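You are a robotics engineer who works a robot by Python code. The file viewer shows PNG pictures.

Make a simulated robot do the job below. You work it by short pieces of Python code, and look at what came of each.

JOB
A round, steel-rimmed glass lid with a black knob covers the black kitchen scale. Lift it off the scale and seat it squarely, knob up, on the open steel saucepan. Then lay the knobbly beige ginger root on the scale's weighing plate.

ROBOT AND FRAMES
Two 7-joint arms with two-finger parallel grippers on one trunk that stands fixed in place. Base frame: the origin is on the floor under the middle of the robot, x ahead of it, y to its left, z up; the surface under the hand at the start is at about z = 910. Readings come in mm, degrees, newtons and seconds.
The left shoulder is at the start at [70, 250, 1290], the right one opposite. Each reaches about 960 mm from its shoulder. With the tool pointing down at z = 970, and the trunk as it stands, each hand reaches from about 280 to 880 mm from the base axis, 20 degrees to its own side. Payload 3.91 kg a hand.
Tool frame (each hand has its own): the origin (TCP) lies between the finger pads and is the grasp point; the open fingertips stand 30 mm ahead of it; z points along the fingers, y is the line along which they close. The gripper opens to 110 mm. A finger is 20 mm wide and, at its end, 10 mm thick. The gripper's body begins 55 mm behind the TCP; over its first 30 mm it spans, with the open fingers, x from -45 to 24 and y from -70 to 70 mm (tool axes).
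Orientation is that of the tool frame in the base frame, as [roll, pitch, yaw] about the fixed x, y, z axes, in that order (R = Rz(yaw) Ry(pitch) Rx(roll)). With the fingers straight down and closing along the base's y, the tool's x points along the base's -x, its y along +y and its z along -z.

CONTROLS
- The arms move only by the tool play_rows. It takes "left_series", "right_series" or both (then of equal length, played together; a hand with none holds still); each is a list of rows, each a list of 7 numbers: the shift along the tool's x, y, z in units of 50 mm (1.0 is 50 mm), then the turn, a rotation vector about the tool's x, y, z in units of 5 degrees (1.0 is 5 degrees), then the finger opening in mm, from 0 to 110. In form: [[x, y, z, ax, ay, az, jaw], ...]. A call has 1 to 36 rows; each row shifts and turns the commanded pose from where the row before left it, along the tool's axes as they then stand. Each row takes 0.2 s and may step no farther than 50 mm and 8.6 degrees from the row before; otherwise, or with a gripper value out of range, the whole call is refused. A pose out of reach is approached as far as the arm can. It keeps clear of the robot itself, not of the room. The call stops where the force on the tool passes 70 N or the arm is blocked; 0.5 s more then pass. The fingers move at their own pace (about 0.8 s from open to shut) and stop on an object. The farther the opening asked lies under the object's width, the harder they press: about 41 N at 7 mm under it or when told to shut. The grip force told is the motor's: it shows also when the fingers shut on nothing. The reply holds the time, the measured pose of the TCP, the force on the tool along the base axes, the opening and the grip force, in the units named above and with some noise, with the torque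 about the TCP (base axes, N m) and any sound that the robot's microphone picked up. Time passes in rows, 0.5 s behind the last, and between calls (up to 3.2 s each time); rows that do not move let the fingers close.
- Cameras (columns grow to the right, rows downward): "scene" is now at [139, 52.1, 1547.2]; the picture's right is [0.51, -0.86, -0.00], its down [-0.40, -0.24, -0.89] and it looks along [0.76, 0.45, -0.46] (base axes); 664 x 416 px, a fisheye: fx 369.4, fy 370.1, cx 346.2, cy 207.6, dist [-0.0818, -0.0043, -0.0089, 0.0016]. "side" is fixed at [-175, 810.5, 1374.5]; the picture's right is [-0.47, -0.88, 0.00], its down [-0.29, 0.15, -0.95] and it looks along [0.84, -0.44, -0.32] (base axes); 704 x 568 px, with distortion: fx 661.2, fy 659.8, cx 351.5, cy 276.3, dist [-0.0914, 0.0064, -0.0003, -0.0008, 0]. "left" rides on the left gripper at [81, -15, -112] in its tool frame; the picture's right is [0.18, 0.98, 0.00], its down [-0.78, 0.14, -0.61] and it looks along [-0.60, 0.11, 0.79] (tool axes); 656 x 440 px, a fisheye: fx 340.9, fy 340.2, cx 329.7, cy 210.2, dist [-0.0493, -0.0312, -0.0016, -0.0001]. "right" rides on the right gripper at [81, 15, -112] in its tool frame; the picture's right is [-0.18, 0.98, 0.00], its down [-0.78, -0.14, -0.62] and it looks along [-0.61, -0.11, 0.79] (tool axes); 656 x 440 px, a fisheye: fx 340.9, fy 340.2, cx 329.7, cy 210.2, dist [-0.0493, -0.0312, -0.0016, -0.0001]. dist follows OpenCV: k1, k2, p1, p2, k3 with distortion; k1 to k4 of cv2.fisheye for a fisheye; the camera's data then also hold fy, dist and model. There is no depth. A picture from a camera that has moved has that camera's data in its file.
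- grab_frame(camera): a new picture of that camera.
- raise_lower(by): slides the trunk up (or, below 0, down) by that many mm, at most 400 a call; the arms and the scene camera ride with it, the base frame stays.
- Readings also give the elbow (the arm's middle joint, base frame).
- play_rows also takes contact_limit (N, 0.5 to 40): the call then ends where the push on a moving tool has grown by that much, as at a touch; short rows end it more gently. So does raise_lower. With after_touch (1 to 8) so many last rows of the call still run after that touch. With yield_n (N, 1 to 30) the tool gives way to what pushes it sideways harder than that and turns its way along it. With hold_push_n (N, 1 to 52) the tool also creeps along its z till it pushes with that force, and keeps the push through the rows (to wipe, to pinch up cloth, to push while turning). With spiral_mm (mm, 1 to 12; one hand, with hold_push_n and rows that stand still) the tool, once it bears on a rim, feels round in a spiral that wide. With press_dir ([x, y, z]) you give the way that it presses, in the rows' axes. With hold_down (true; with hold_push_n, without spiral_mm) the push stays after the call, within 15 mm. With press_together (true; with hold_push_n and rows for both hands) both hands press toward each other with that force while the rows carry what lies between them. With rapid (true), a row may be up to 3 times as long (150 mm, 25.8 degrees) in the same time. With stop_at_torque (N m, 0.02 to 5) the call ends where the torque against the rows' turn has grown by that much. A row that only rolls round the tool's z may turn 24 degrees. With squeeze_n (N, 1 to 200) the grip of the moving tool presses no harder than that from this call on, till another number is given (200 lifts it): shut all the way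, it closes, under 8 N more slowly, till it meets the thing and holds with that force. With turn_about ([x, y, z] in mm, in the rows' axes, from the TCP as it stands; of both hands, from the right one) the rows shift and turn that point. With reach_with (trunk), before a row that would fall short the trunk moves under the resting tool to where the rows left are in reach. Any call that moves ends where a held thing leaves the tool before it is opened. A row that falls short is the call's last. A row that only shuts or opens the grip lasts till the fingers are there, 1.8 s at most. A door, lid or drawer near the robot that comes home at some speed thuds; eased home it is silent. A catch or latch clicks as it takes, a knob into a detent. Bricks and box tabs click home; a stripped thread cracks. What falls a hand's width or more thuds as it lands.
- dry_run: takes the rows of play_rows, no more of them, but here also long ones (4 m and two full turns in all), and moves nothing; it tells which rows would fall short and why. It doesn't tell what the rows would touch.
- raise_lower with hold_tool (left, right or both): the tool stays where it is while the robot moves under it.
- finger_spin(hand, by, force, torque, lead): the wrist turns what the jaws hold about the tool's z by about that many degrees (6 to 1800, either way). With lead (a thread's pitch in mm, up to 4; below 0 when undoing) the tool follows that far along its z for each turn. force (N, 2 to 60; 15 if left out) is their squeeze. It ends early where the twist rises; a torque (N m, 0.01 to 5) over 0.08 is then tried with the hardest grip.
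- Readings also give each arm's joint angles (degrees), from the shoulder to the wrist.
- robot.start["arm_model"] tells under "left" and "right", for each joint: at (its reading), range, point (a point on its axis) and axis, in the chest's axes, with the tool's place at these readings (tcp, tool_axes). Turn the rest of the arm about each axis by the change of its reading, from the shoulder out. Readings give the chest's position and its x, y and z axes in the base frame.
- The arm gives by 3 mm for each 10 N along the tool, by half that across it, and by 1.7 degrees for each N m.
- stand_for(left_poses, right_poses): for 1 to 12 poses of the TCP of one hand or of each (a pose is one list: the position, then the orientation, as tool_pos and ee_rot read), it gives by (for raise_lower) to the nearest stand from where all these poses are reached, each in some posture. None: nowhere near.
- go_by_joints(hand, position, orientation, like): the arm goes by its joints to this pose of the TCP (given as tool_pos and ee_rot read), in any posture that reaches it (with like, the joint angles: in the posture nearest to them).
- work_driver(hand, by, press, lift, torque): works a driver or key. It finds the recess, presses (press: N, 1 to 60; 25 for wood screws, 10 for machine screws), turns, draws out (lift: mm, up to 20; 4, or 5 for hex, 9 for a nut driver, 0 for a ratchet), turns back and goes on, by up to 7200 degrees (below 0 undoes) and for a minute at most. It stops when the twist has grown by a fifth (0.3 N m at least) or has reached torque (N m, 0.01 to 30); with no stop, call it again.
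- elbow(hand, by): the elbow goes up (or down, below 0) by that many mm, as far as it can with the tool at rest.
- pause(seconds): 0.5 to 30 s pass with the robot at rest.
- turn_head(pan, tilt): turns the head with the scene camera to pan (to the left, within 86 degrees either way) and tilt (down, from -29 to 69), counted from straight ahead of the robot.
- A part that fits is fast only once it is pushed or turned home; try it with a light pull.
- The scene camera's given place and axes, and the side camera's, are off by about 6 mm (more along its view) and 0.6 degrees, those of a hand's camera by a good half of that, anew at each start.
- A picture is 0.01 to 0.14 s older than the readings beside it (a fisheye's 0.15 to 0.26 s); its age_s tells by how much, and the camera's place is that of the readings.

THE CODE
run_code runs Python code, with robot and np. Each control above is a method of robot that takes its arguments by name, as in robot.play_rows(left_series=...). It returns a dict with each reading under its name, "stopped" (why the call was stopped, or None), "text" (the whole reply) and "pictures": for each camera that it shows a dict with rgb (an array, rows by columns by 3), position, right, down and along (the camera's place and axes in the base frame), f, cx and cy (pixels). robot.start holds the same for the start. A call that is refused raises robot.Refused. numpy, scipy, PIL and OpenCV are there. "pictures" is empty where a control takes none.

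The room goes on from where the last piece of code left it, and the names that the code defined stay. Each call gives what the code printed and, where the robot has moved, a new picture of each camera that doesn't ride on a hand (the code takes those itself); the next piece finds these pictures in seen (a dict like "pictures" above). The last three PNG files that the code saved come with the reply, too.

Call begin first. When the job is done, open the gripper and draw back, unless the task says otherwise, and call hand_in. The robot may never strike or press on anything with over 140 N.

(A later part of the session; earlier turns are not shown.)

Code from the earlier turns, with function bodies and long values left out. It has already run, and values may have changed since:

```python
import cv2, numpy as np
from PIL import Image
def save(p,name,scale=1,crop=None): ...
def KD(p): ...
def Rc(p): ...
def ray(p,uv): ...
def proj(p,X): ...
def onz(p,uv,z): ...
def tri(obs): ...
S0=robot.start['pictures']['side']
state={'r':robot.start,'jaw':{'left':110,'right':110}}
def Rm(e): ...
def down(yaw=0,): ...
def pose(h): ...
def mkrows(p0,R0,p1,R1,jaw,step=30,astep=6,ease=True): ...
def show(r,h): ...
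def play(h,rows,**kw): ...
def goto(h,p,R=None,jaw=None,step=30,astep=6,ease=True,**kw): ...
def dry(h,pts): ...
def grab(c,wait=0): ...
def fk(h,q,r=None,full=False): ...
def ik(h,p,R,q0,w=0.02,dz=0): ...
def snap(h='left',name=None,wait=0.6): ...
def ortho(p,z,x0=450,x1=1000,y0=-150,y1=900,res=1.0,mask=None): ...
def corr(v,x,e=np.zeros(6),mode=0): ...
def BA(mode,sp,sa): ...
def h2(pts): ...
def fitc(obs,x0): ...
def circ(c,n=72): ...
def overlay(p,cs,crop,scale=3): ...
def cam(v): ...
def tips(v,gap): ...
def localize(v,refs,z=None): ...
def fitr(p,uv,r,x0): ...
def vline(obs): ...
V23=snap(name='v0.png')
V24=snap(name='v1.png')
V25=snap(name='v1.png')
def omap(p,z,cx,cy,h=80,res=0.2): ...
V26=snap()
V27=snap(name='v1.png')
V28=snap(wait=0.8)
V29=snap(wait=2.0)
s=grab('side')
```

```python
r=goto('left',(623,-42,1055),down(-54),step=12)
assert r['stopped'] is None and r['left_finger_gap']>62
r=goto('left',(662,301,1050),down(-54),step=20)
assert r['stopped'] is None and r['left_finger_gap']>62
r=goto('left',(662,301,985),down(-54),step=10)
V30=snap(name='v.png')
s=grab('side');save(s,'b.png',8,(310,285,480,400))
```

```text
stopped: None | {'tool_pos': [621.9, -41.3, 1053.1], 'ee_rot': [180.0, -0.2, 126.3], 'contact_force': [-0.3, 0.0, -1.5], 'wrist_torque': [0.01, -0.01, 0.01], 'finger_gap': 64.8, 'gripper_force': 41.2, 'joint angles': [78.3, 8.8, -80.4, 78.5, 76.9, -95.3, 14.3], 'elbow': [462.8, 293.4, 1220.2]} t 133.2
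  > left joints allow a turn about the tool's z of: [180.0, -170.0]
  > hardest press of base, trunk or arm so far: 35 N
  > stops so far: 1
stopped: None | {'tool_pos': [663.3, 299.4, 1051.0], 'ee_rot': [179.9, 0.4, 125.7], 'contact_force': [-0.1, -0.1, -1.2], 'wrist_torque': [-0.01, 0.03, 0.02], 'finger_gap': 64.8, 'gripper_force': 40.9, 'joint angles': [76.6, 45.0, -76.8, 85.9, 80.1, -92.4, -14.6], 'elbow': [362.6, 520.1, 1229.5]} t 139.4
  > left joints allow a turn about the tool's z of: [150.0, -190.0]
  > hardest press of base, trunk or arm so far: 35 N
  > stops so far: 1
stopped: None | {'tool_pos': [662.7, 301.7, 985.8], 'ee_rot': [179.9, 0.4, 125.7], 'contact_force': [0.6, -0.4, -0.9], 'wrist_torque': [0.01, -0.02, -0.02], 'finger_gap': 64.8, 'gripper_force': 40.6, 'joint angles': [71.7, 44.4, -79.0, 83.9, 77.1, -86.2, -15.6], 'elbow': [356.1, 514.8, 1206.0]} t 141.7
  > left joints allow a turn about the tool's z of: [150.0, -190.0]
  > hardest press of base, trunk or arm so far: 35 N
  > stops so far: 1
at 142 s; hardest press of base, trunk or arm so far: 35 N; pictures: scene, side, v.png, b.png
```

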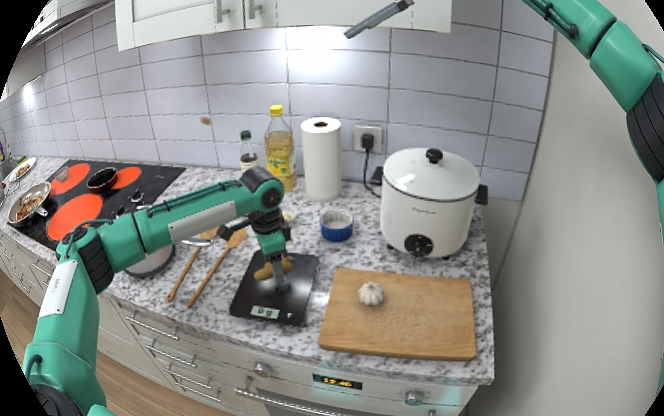

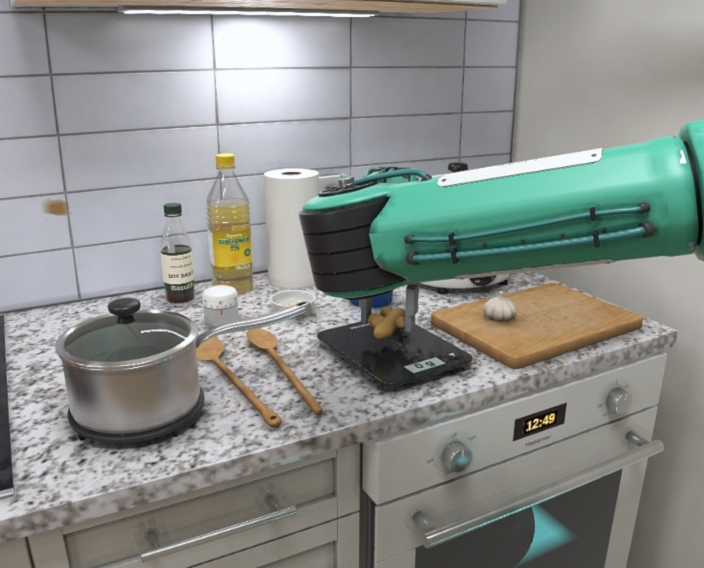

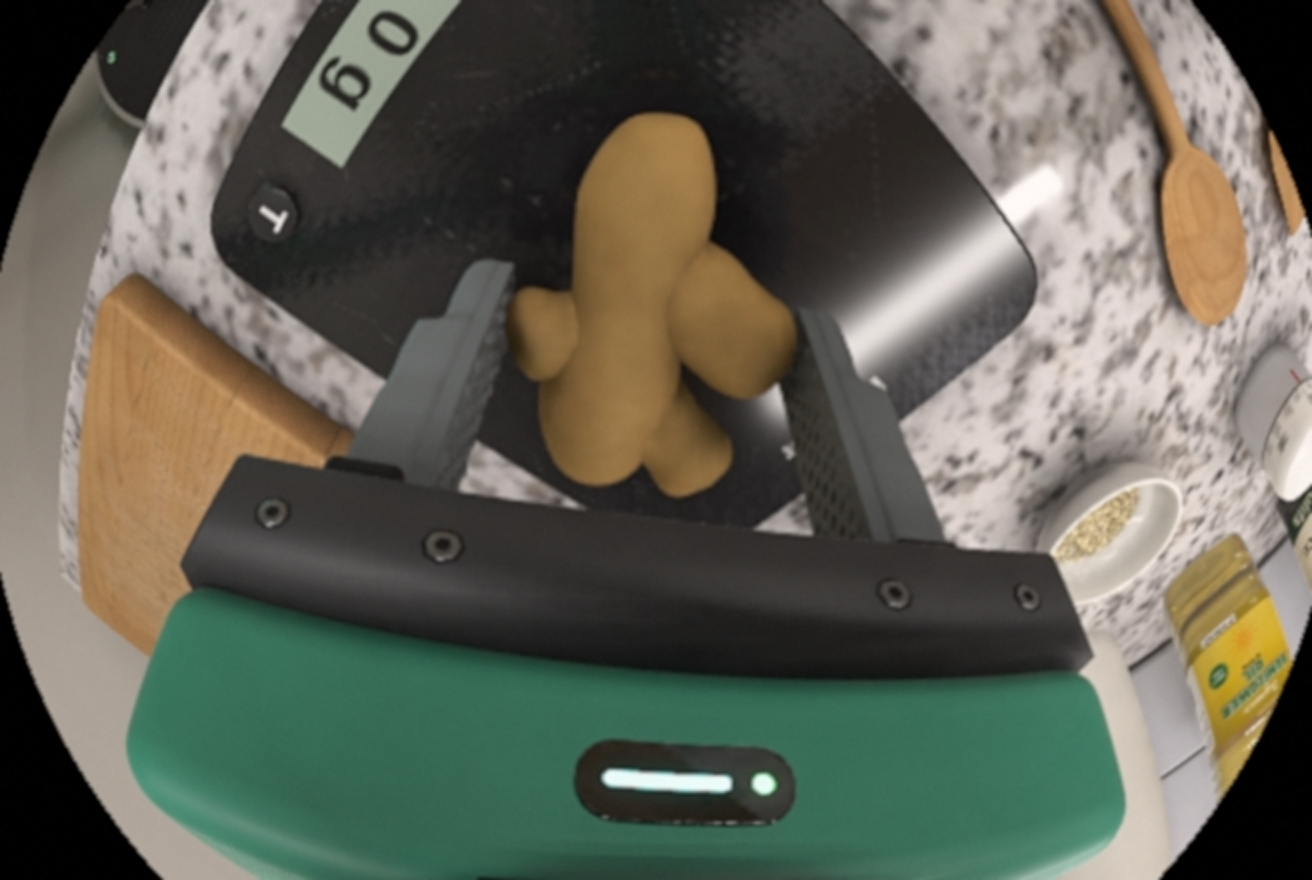

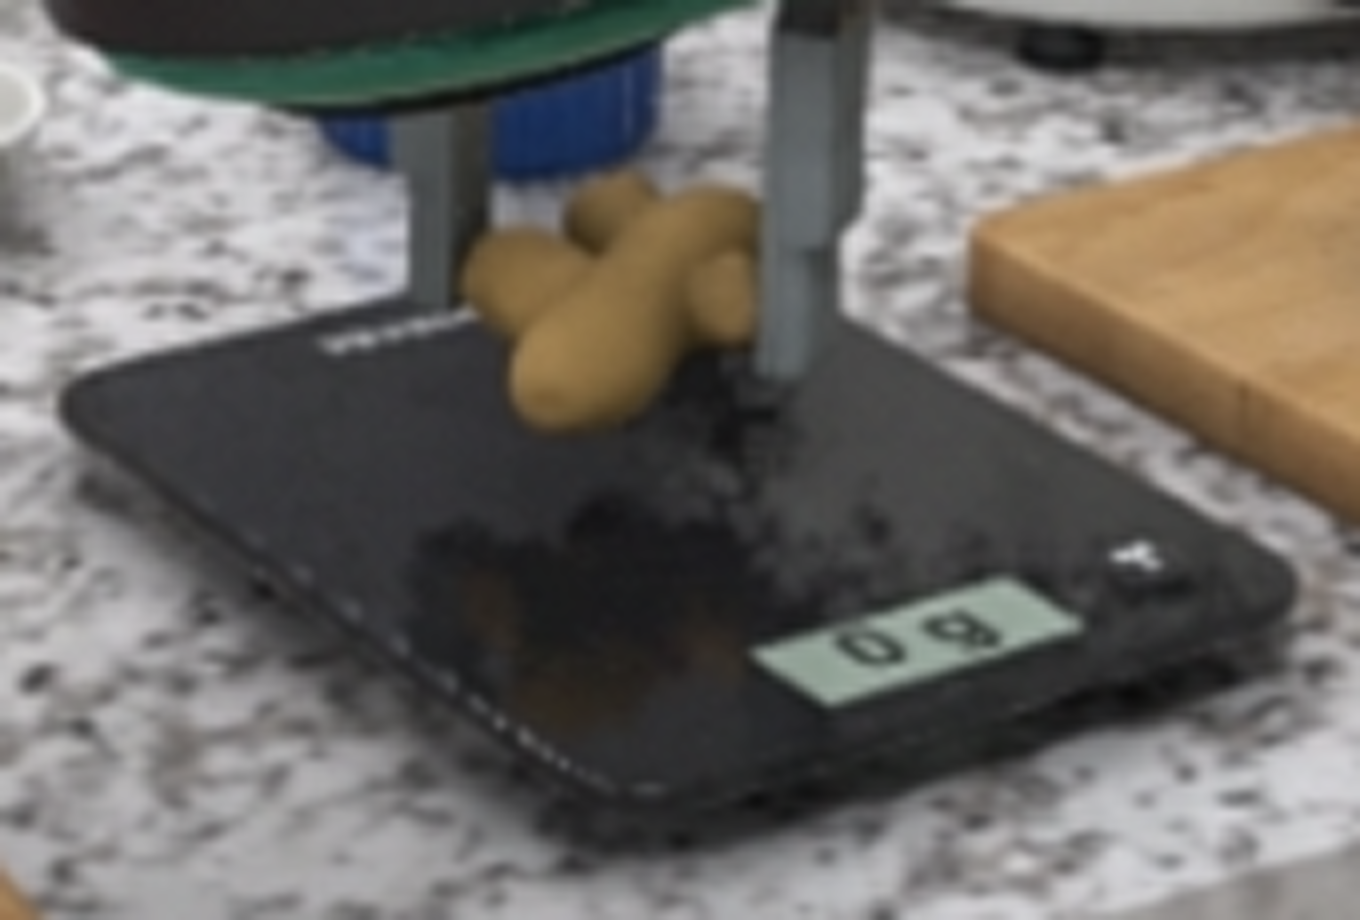

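```python
play('left',[[0,0,2.5/50,0,0,0,0]]*5+[[0,0,1/50,0,0,0,0]]*22,contact_limit=2.5)
V31=snap(wait=0.8,name='v.png');show(state['r'],'left')
s=grab('side');save(s,'b.png',8,(310,285,480,400))
```

```text
stopped: stopped in row 17 (left hand): the force on the tool changed by as much as was asked; the commanded pose now lies on the row's line, as far along as the tool got | {'tool_pos': [662.0, 301.5, 963.7], 'ee_rot': [-180.0, 0.0, 126.1], 'contact_force': [0.3, 0.3, -0.7], 'wrist_torque': [0.01, -0.02, 0.02], 'finger_gap': 64.8, 'gripper_force': 41.0, 'joint angles': [69.9, 43.7, -79.3, 82.7, 75.9, -84.6, -15.7], 'elbow': [354.1, 509.6, 1193.5]} t 146.2
  > left joints allow a turn about the tool's z of: [150.0, -190.0]
  > hardest press of base, trunk or arm so far: 35 N
  > stops so far: 1
  > stopped in row 17 (left hand): the force on the tool changed by as much as was asked; the commanded pose now lies on the row's line, as far along as the tool got
stopped: None | {'tool_pos': [663.0, 300.8, 962.6], 'ee_rot': [-180.0, 0.0, 126.1], 'contact_force': [0.0, 0.1, 0.6], 'mean force': [0.19, -0.27, -0.81], 'wrist_torque': [0.0, 0.03, 0.01], 'finger_gap': 64.8, 'gripper_force': 40.7, 'joint angles': [69.9, 43.8, -79.3, 82.6, 75.9, -84.6, -15.8], 'elbow': [356.4, 510.3, 1195.5]} t 147.0
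  > hardest press of base, trunk or arm so far: 35 N
  > stops so far: 1
at 147 s; hardest press of base, trunk or arm so far: 35 N; pictures: scene, side, v.png, b.png
```

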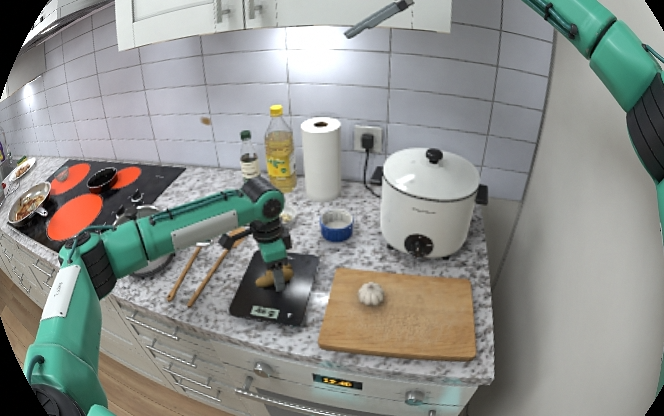

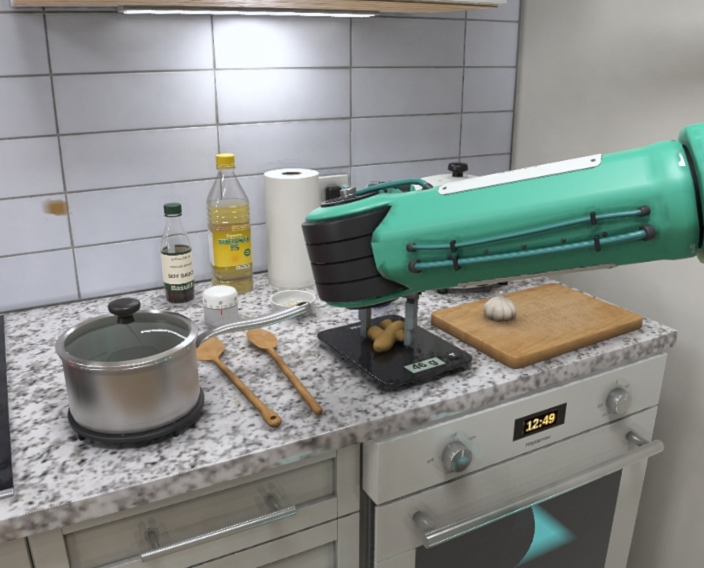

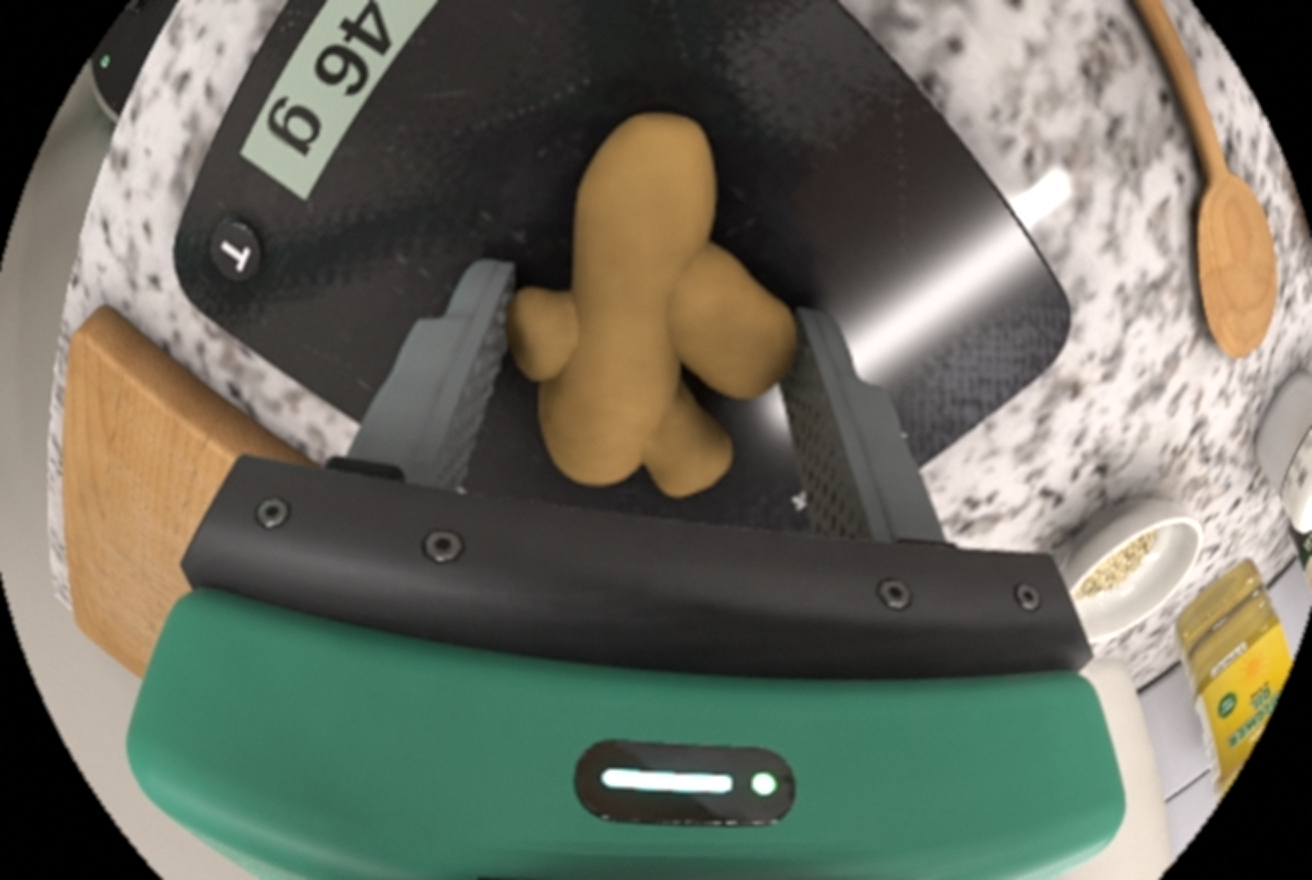

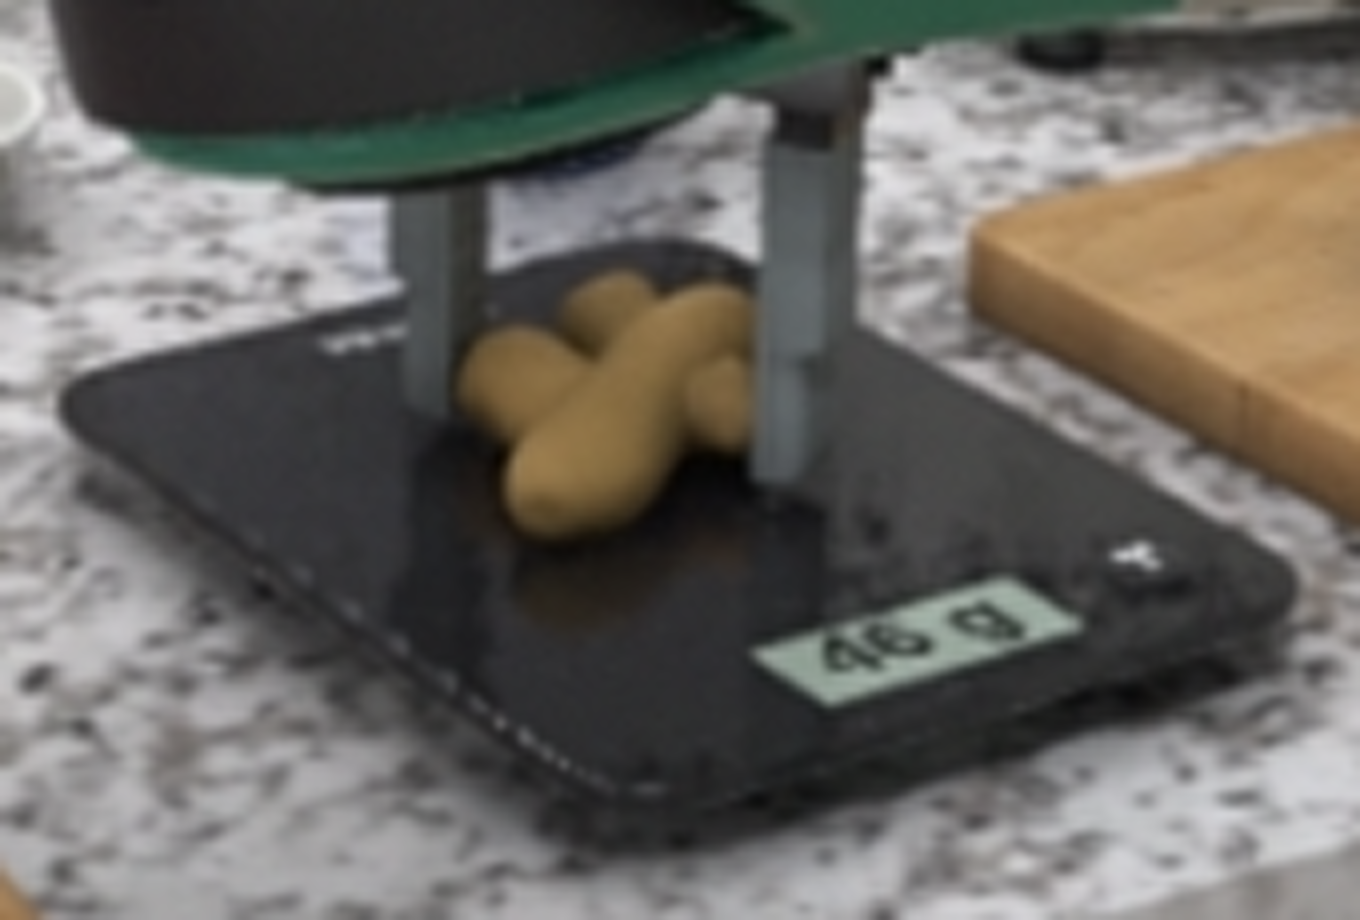

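```python
play('left',[[0,0,0,0,0,0,72]]*2+[[0,0,0,0,0,0,90]]*3)
play('left',[[0,0,-z/50,0,0,0,90] for z in (2,5,8,12,15,15,15,12,8,4)])
V32=snap(wait=1.0)
goto('left',(560,420,1160),down(0),jaw=110,step=22)
V33=snap(wait=2.0,name='v.png')
s=grab('side')
Image.fromarray(np.hstack([overlay(S0,[],(30,140,690,460),1.4),overlay(s,[],(30,140,690,460),1.4)])).save('a.png')
save(s,'b.png',3.2,(40,270,490,460))
```

```text
stopped: None | {'tool_pos': [662.9, 300.3, 962.9], 'ee_rot': [-179.9, 0.1, 126.1], 'contact_force': [-0.3, -0.7, -0.3], 'mean force': [-0.09, -0.04, 0.06], 'wrist_torque': [0.05, 0.02, -0.01], 'finger_gap': 89.6, 'gripper_force': 0.1, 'joint angles': [69.9, 43.7, -79.2, 82.6, 76.0, -84.6, -15.8], 'elbow': [356.6, 516.1, 1194.3]} t 148.6
  > left joints allow a turn about the tool's z of: [150.0, -190.0]
  > hardest press of base, trunk or arm so far: 35 N
  > stops so far: 1
stopped: None | {'tool_pos': [661.5, 303.1, 1059.1], 'ee_rot': [-179.9, 0.1, 126.1], 'contact_force': [-0.7, -1.1, 0.8], 'wrist_torque': [-0.02, -0.01, -0.01], 'finger_gap': 89.6, 'gripper_force': 0.1, 'joint angles': [76.1, 45.2, -75.3, 86.1, 79.8, -93.8, -14.7], 'elbow': [358.9, 521.7, 1226.5]} t 150.9
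  > left joints allow a turn about the tool's z of: [150.0, -190.0]
  > hardest press of base, trunk or arm so far: 35 N
  > stops so far: 1
stopped: None | {'tool_pos': [560.9, 416.8, 1162.0], 'ee_rot': [179.9, 0.0, 179.9], 'contact_force': [0.2, 0.7, 0.6], 'wrist_torque': [-0.01, -0.01, 0.01], 'finger_gap': 109.6, 'gripper_force': 0.0, 'joint angles': [80.6, 65.8, -69.1, 102.0, 88.5, -102.7, 35.1], 'elbow': [248.0, 608.3, 1272.5]} t 155.1
  > left joints allow a turn about the tool's z of: [200.0, -130.0]
  > hardest press of base, trunk or arm so far: 35 N
  > stops so far: 1
at 157 s; hardest press of base, trunk or arm so far: 35 N; pictures: scene, side, v.png, a.png, b.png
```

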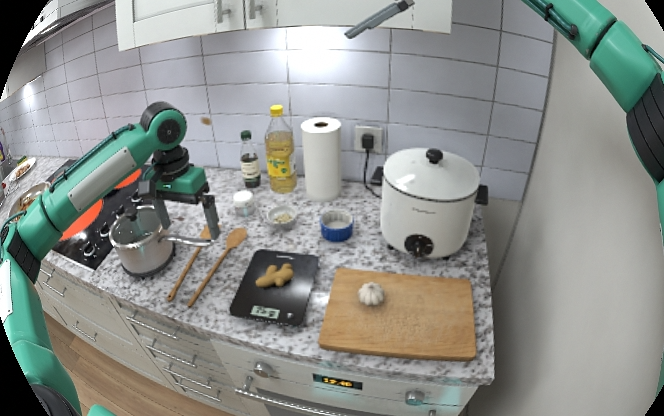

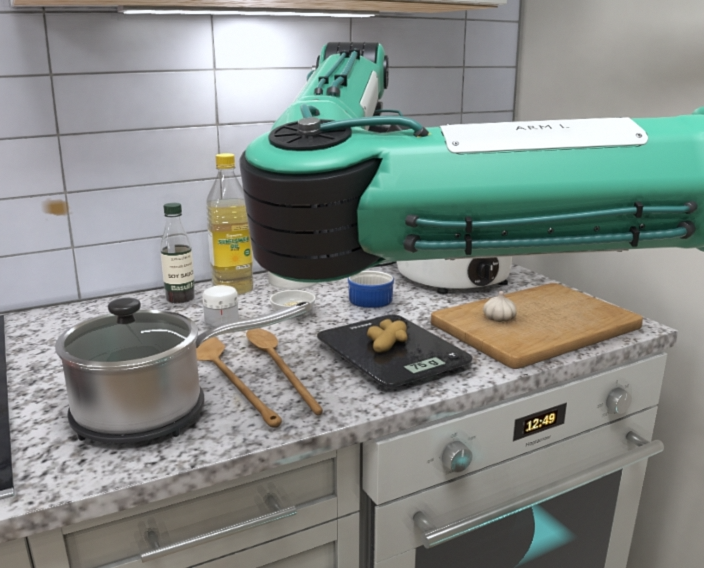

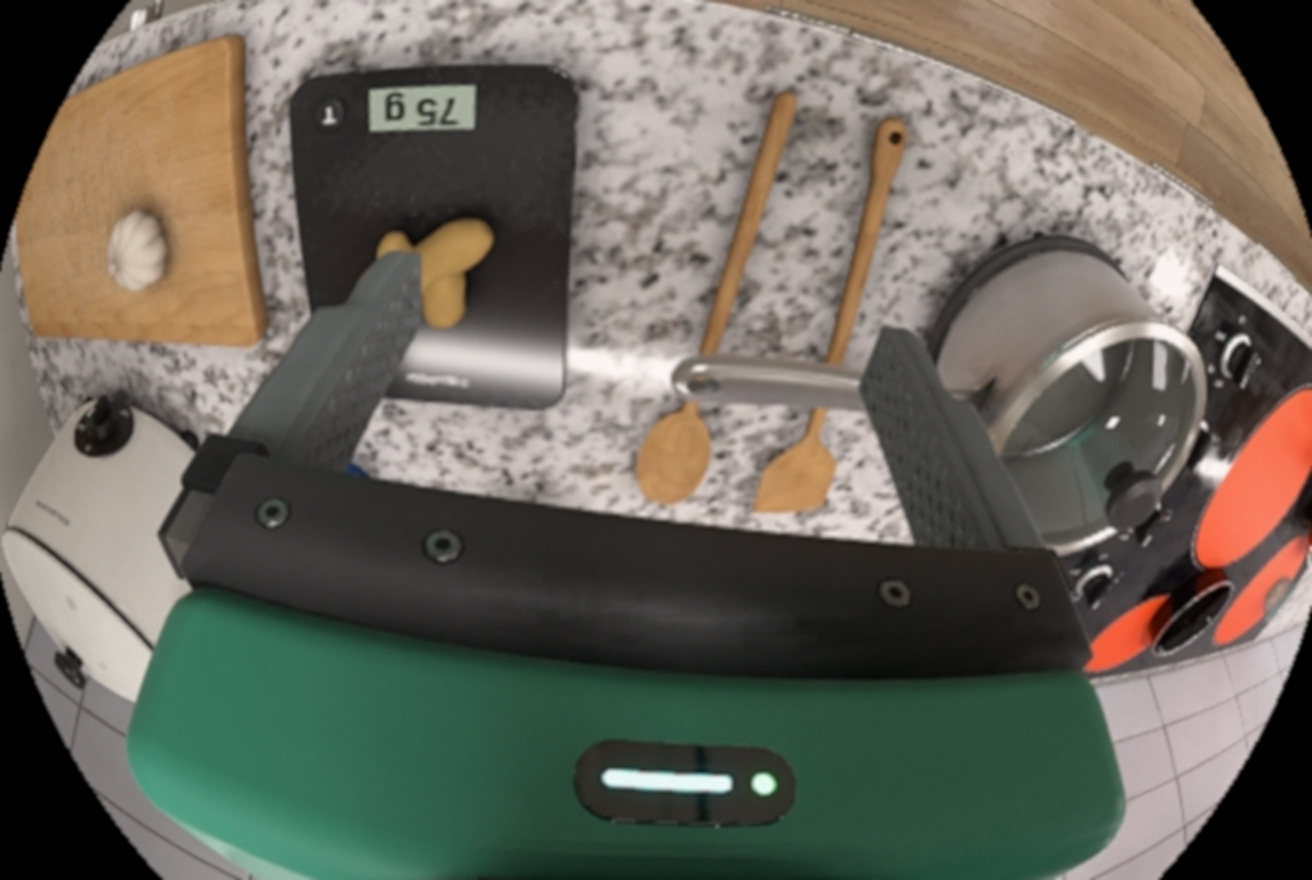

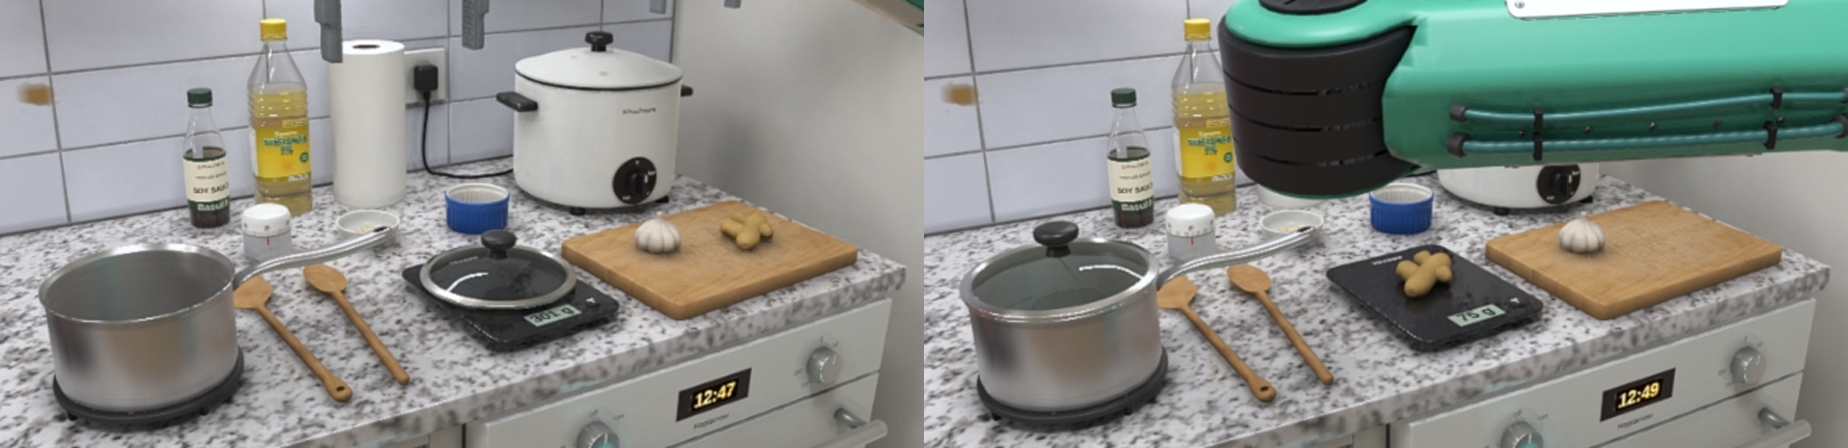

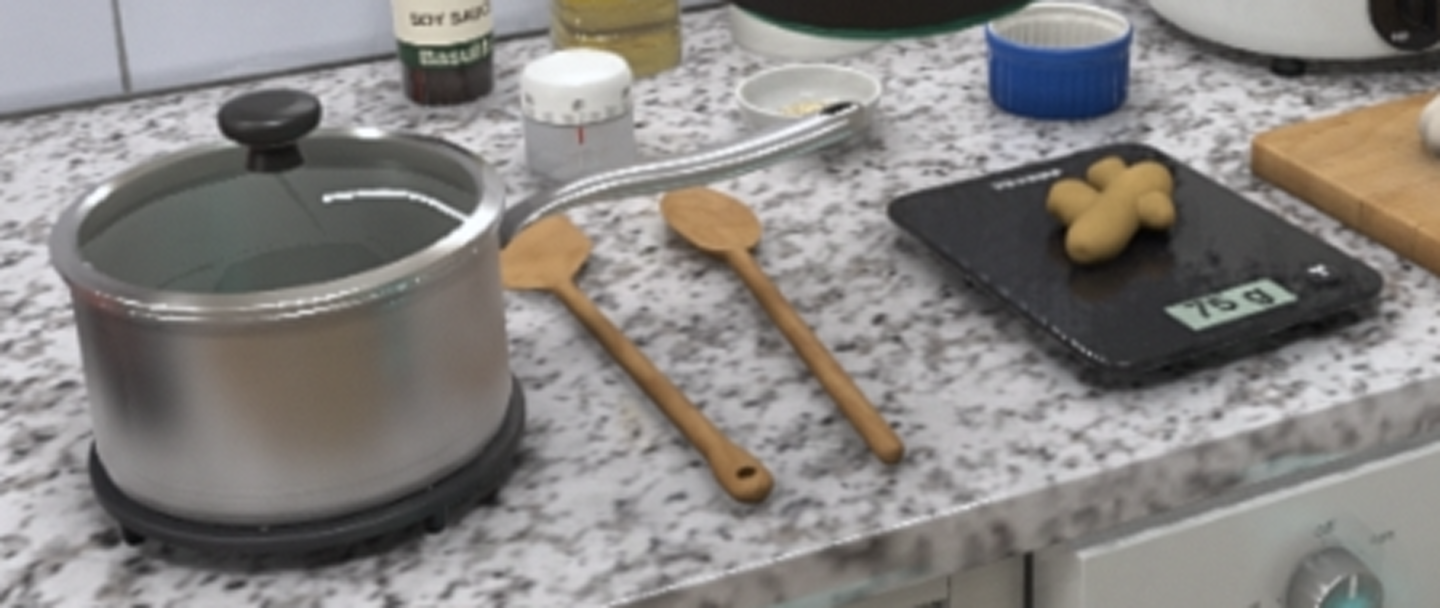

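Request:
hand_in()

```text
Handed in.
```

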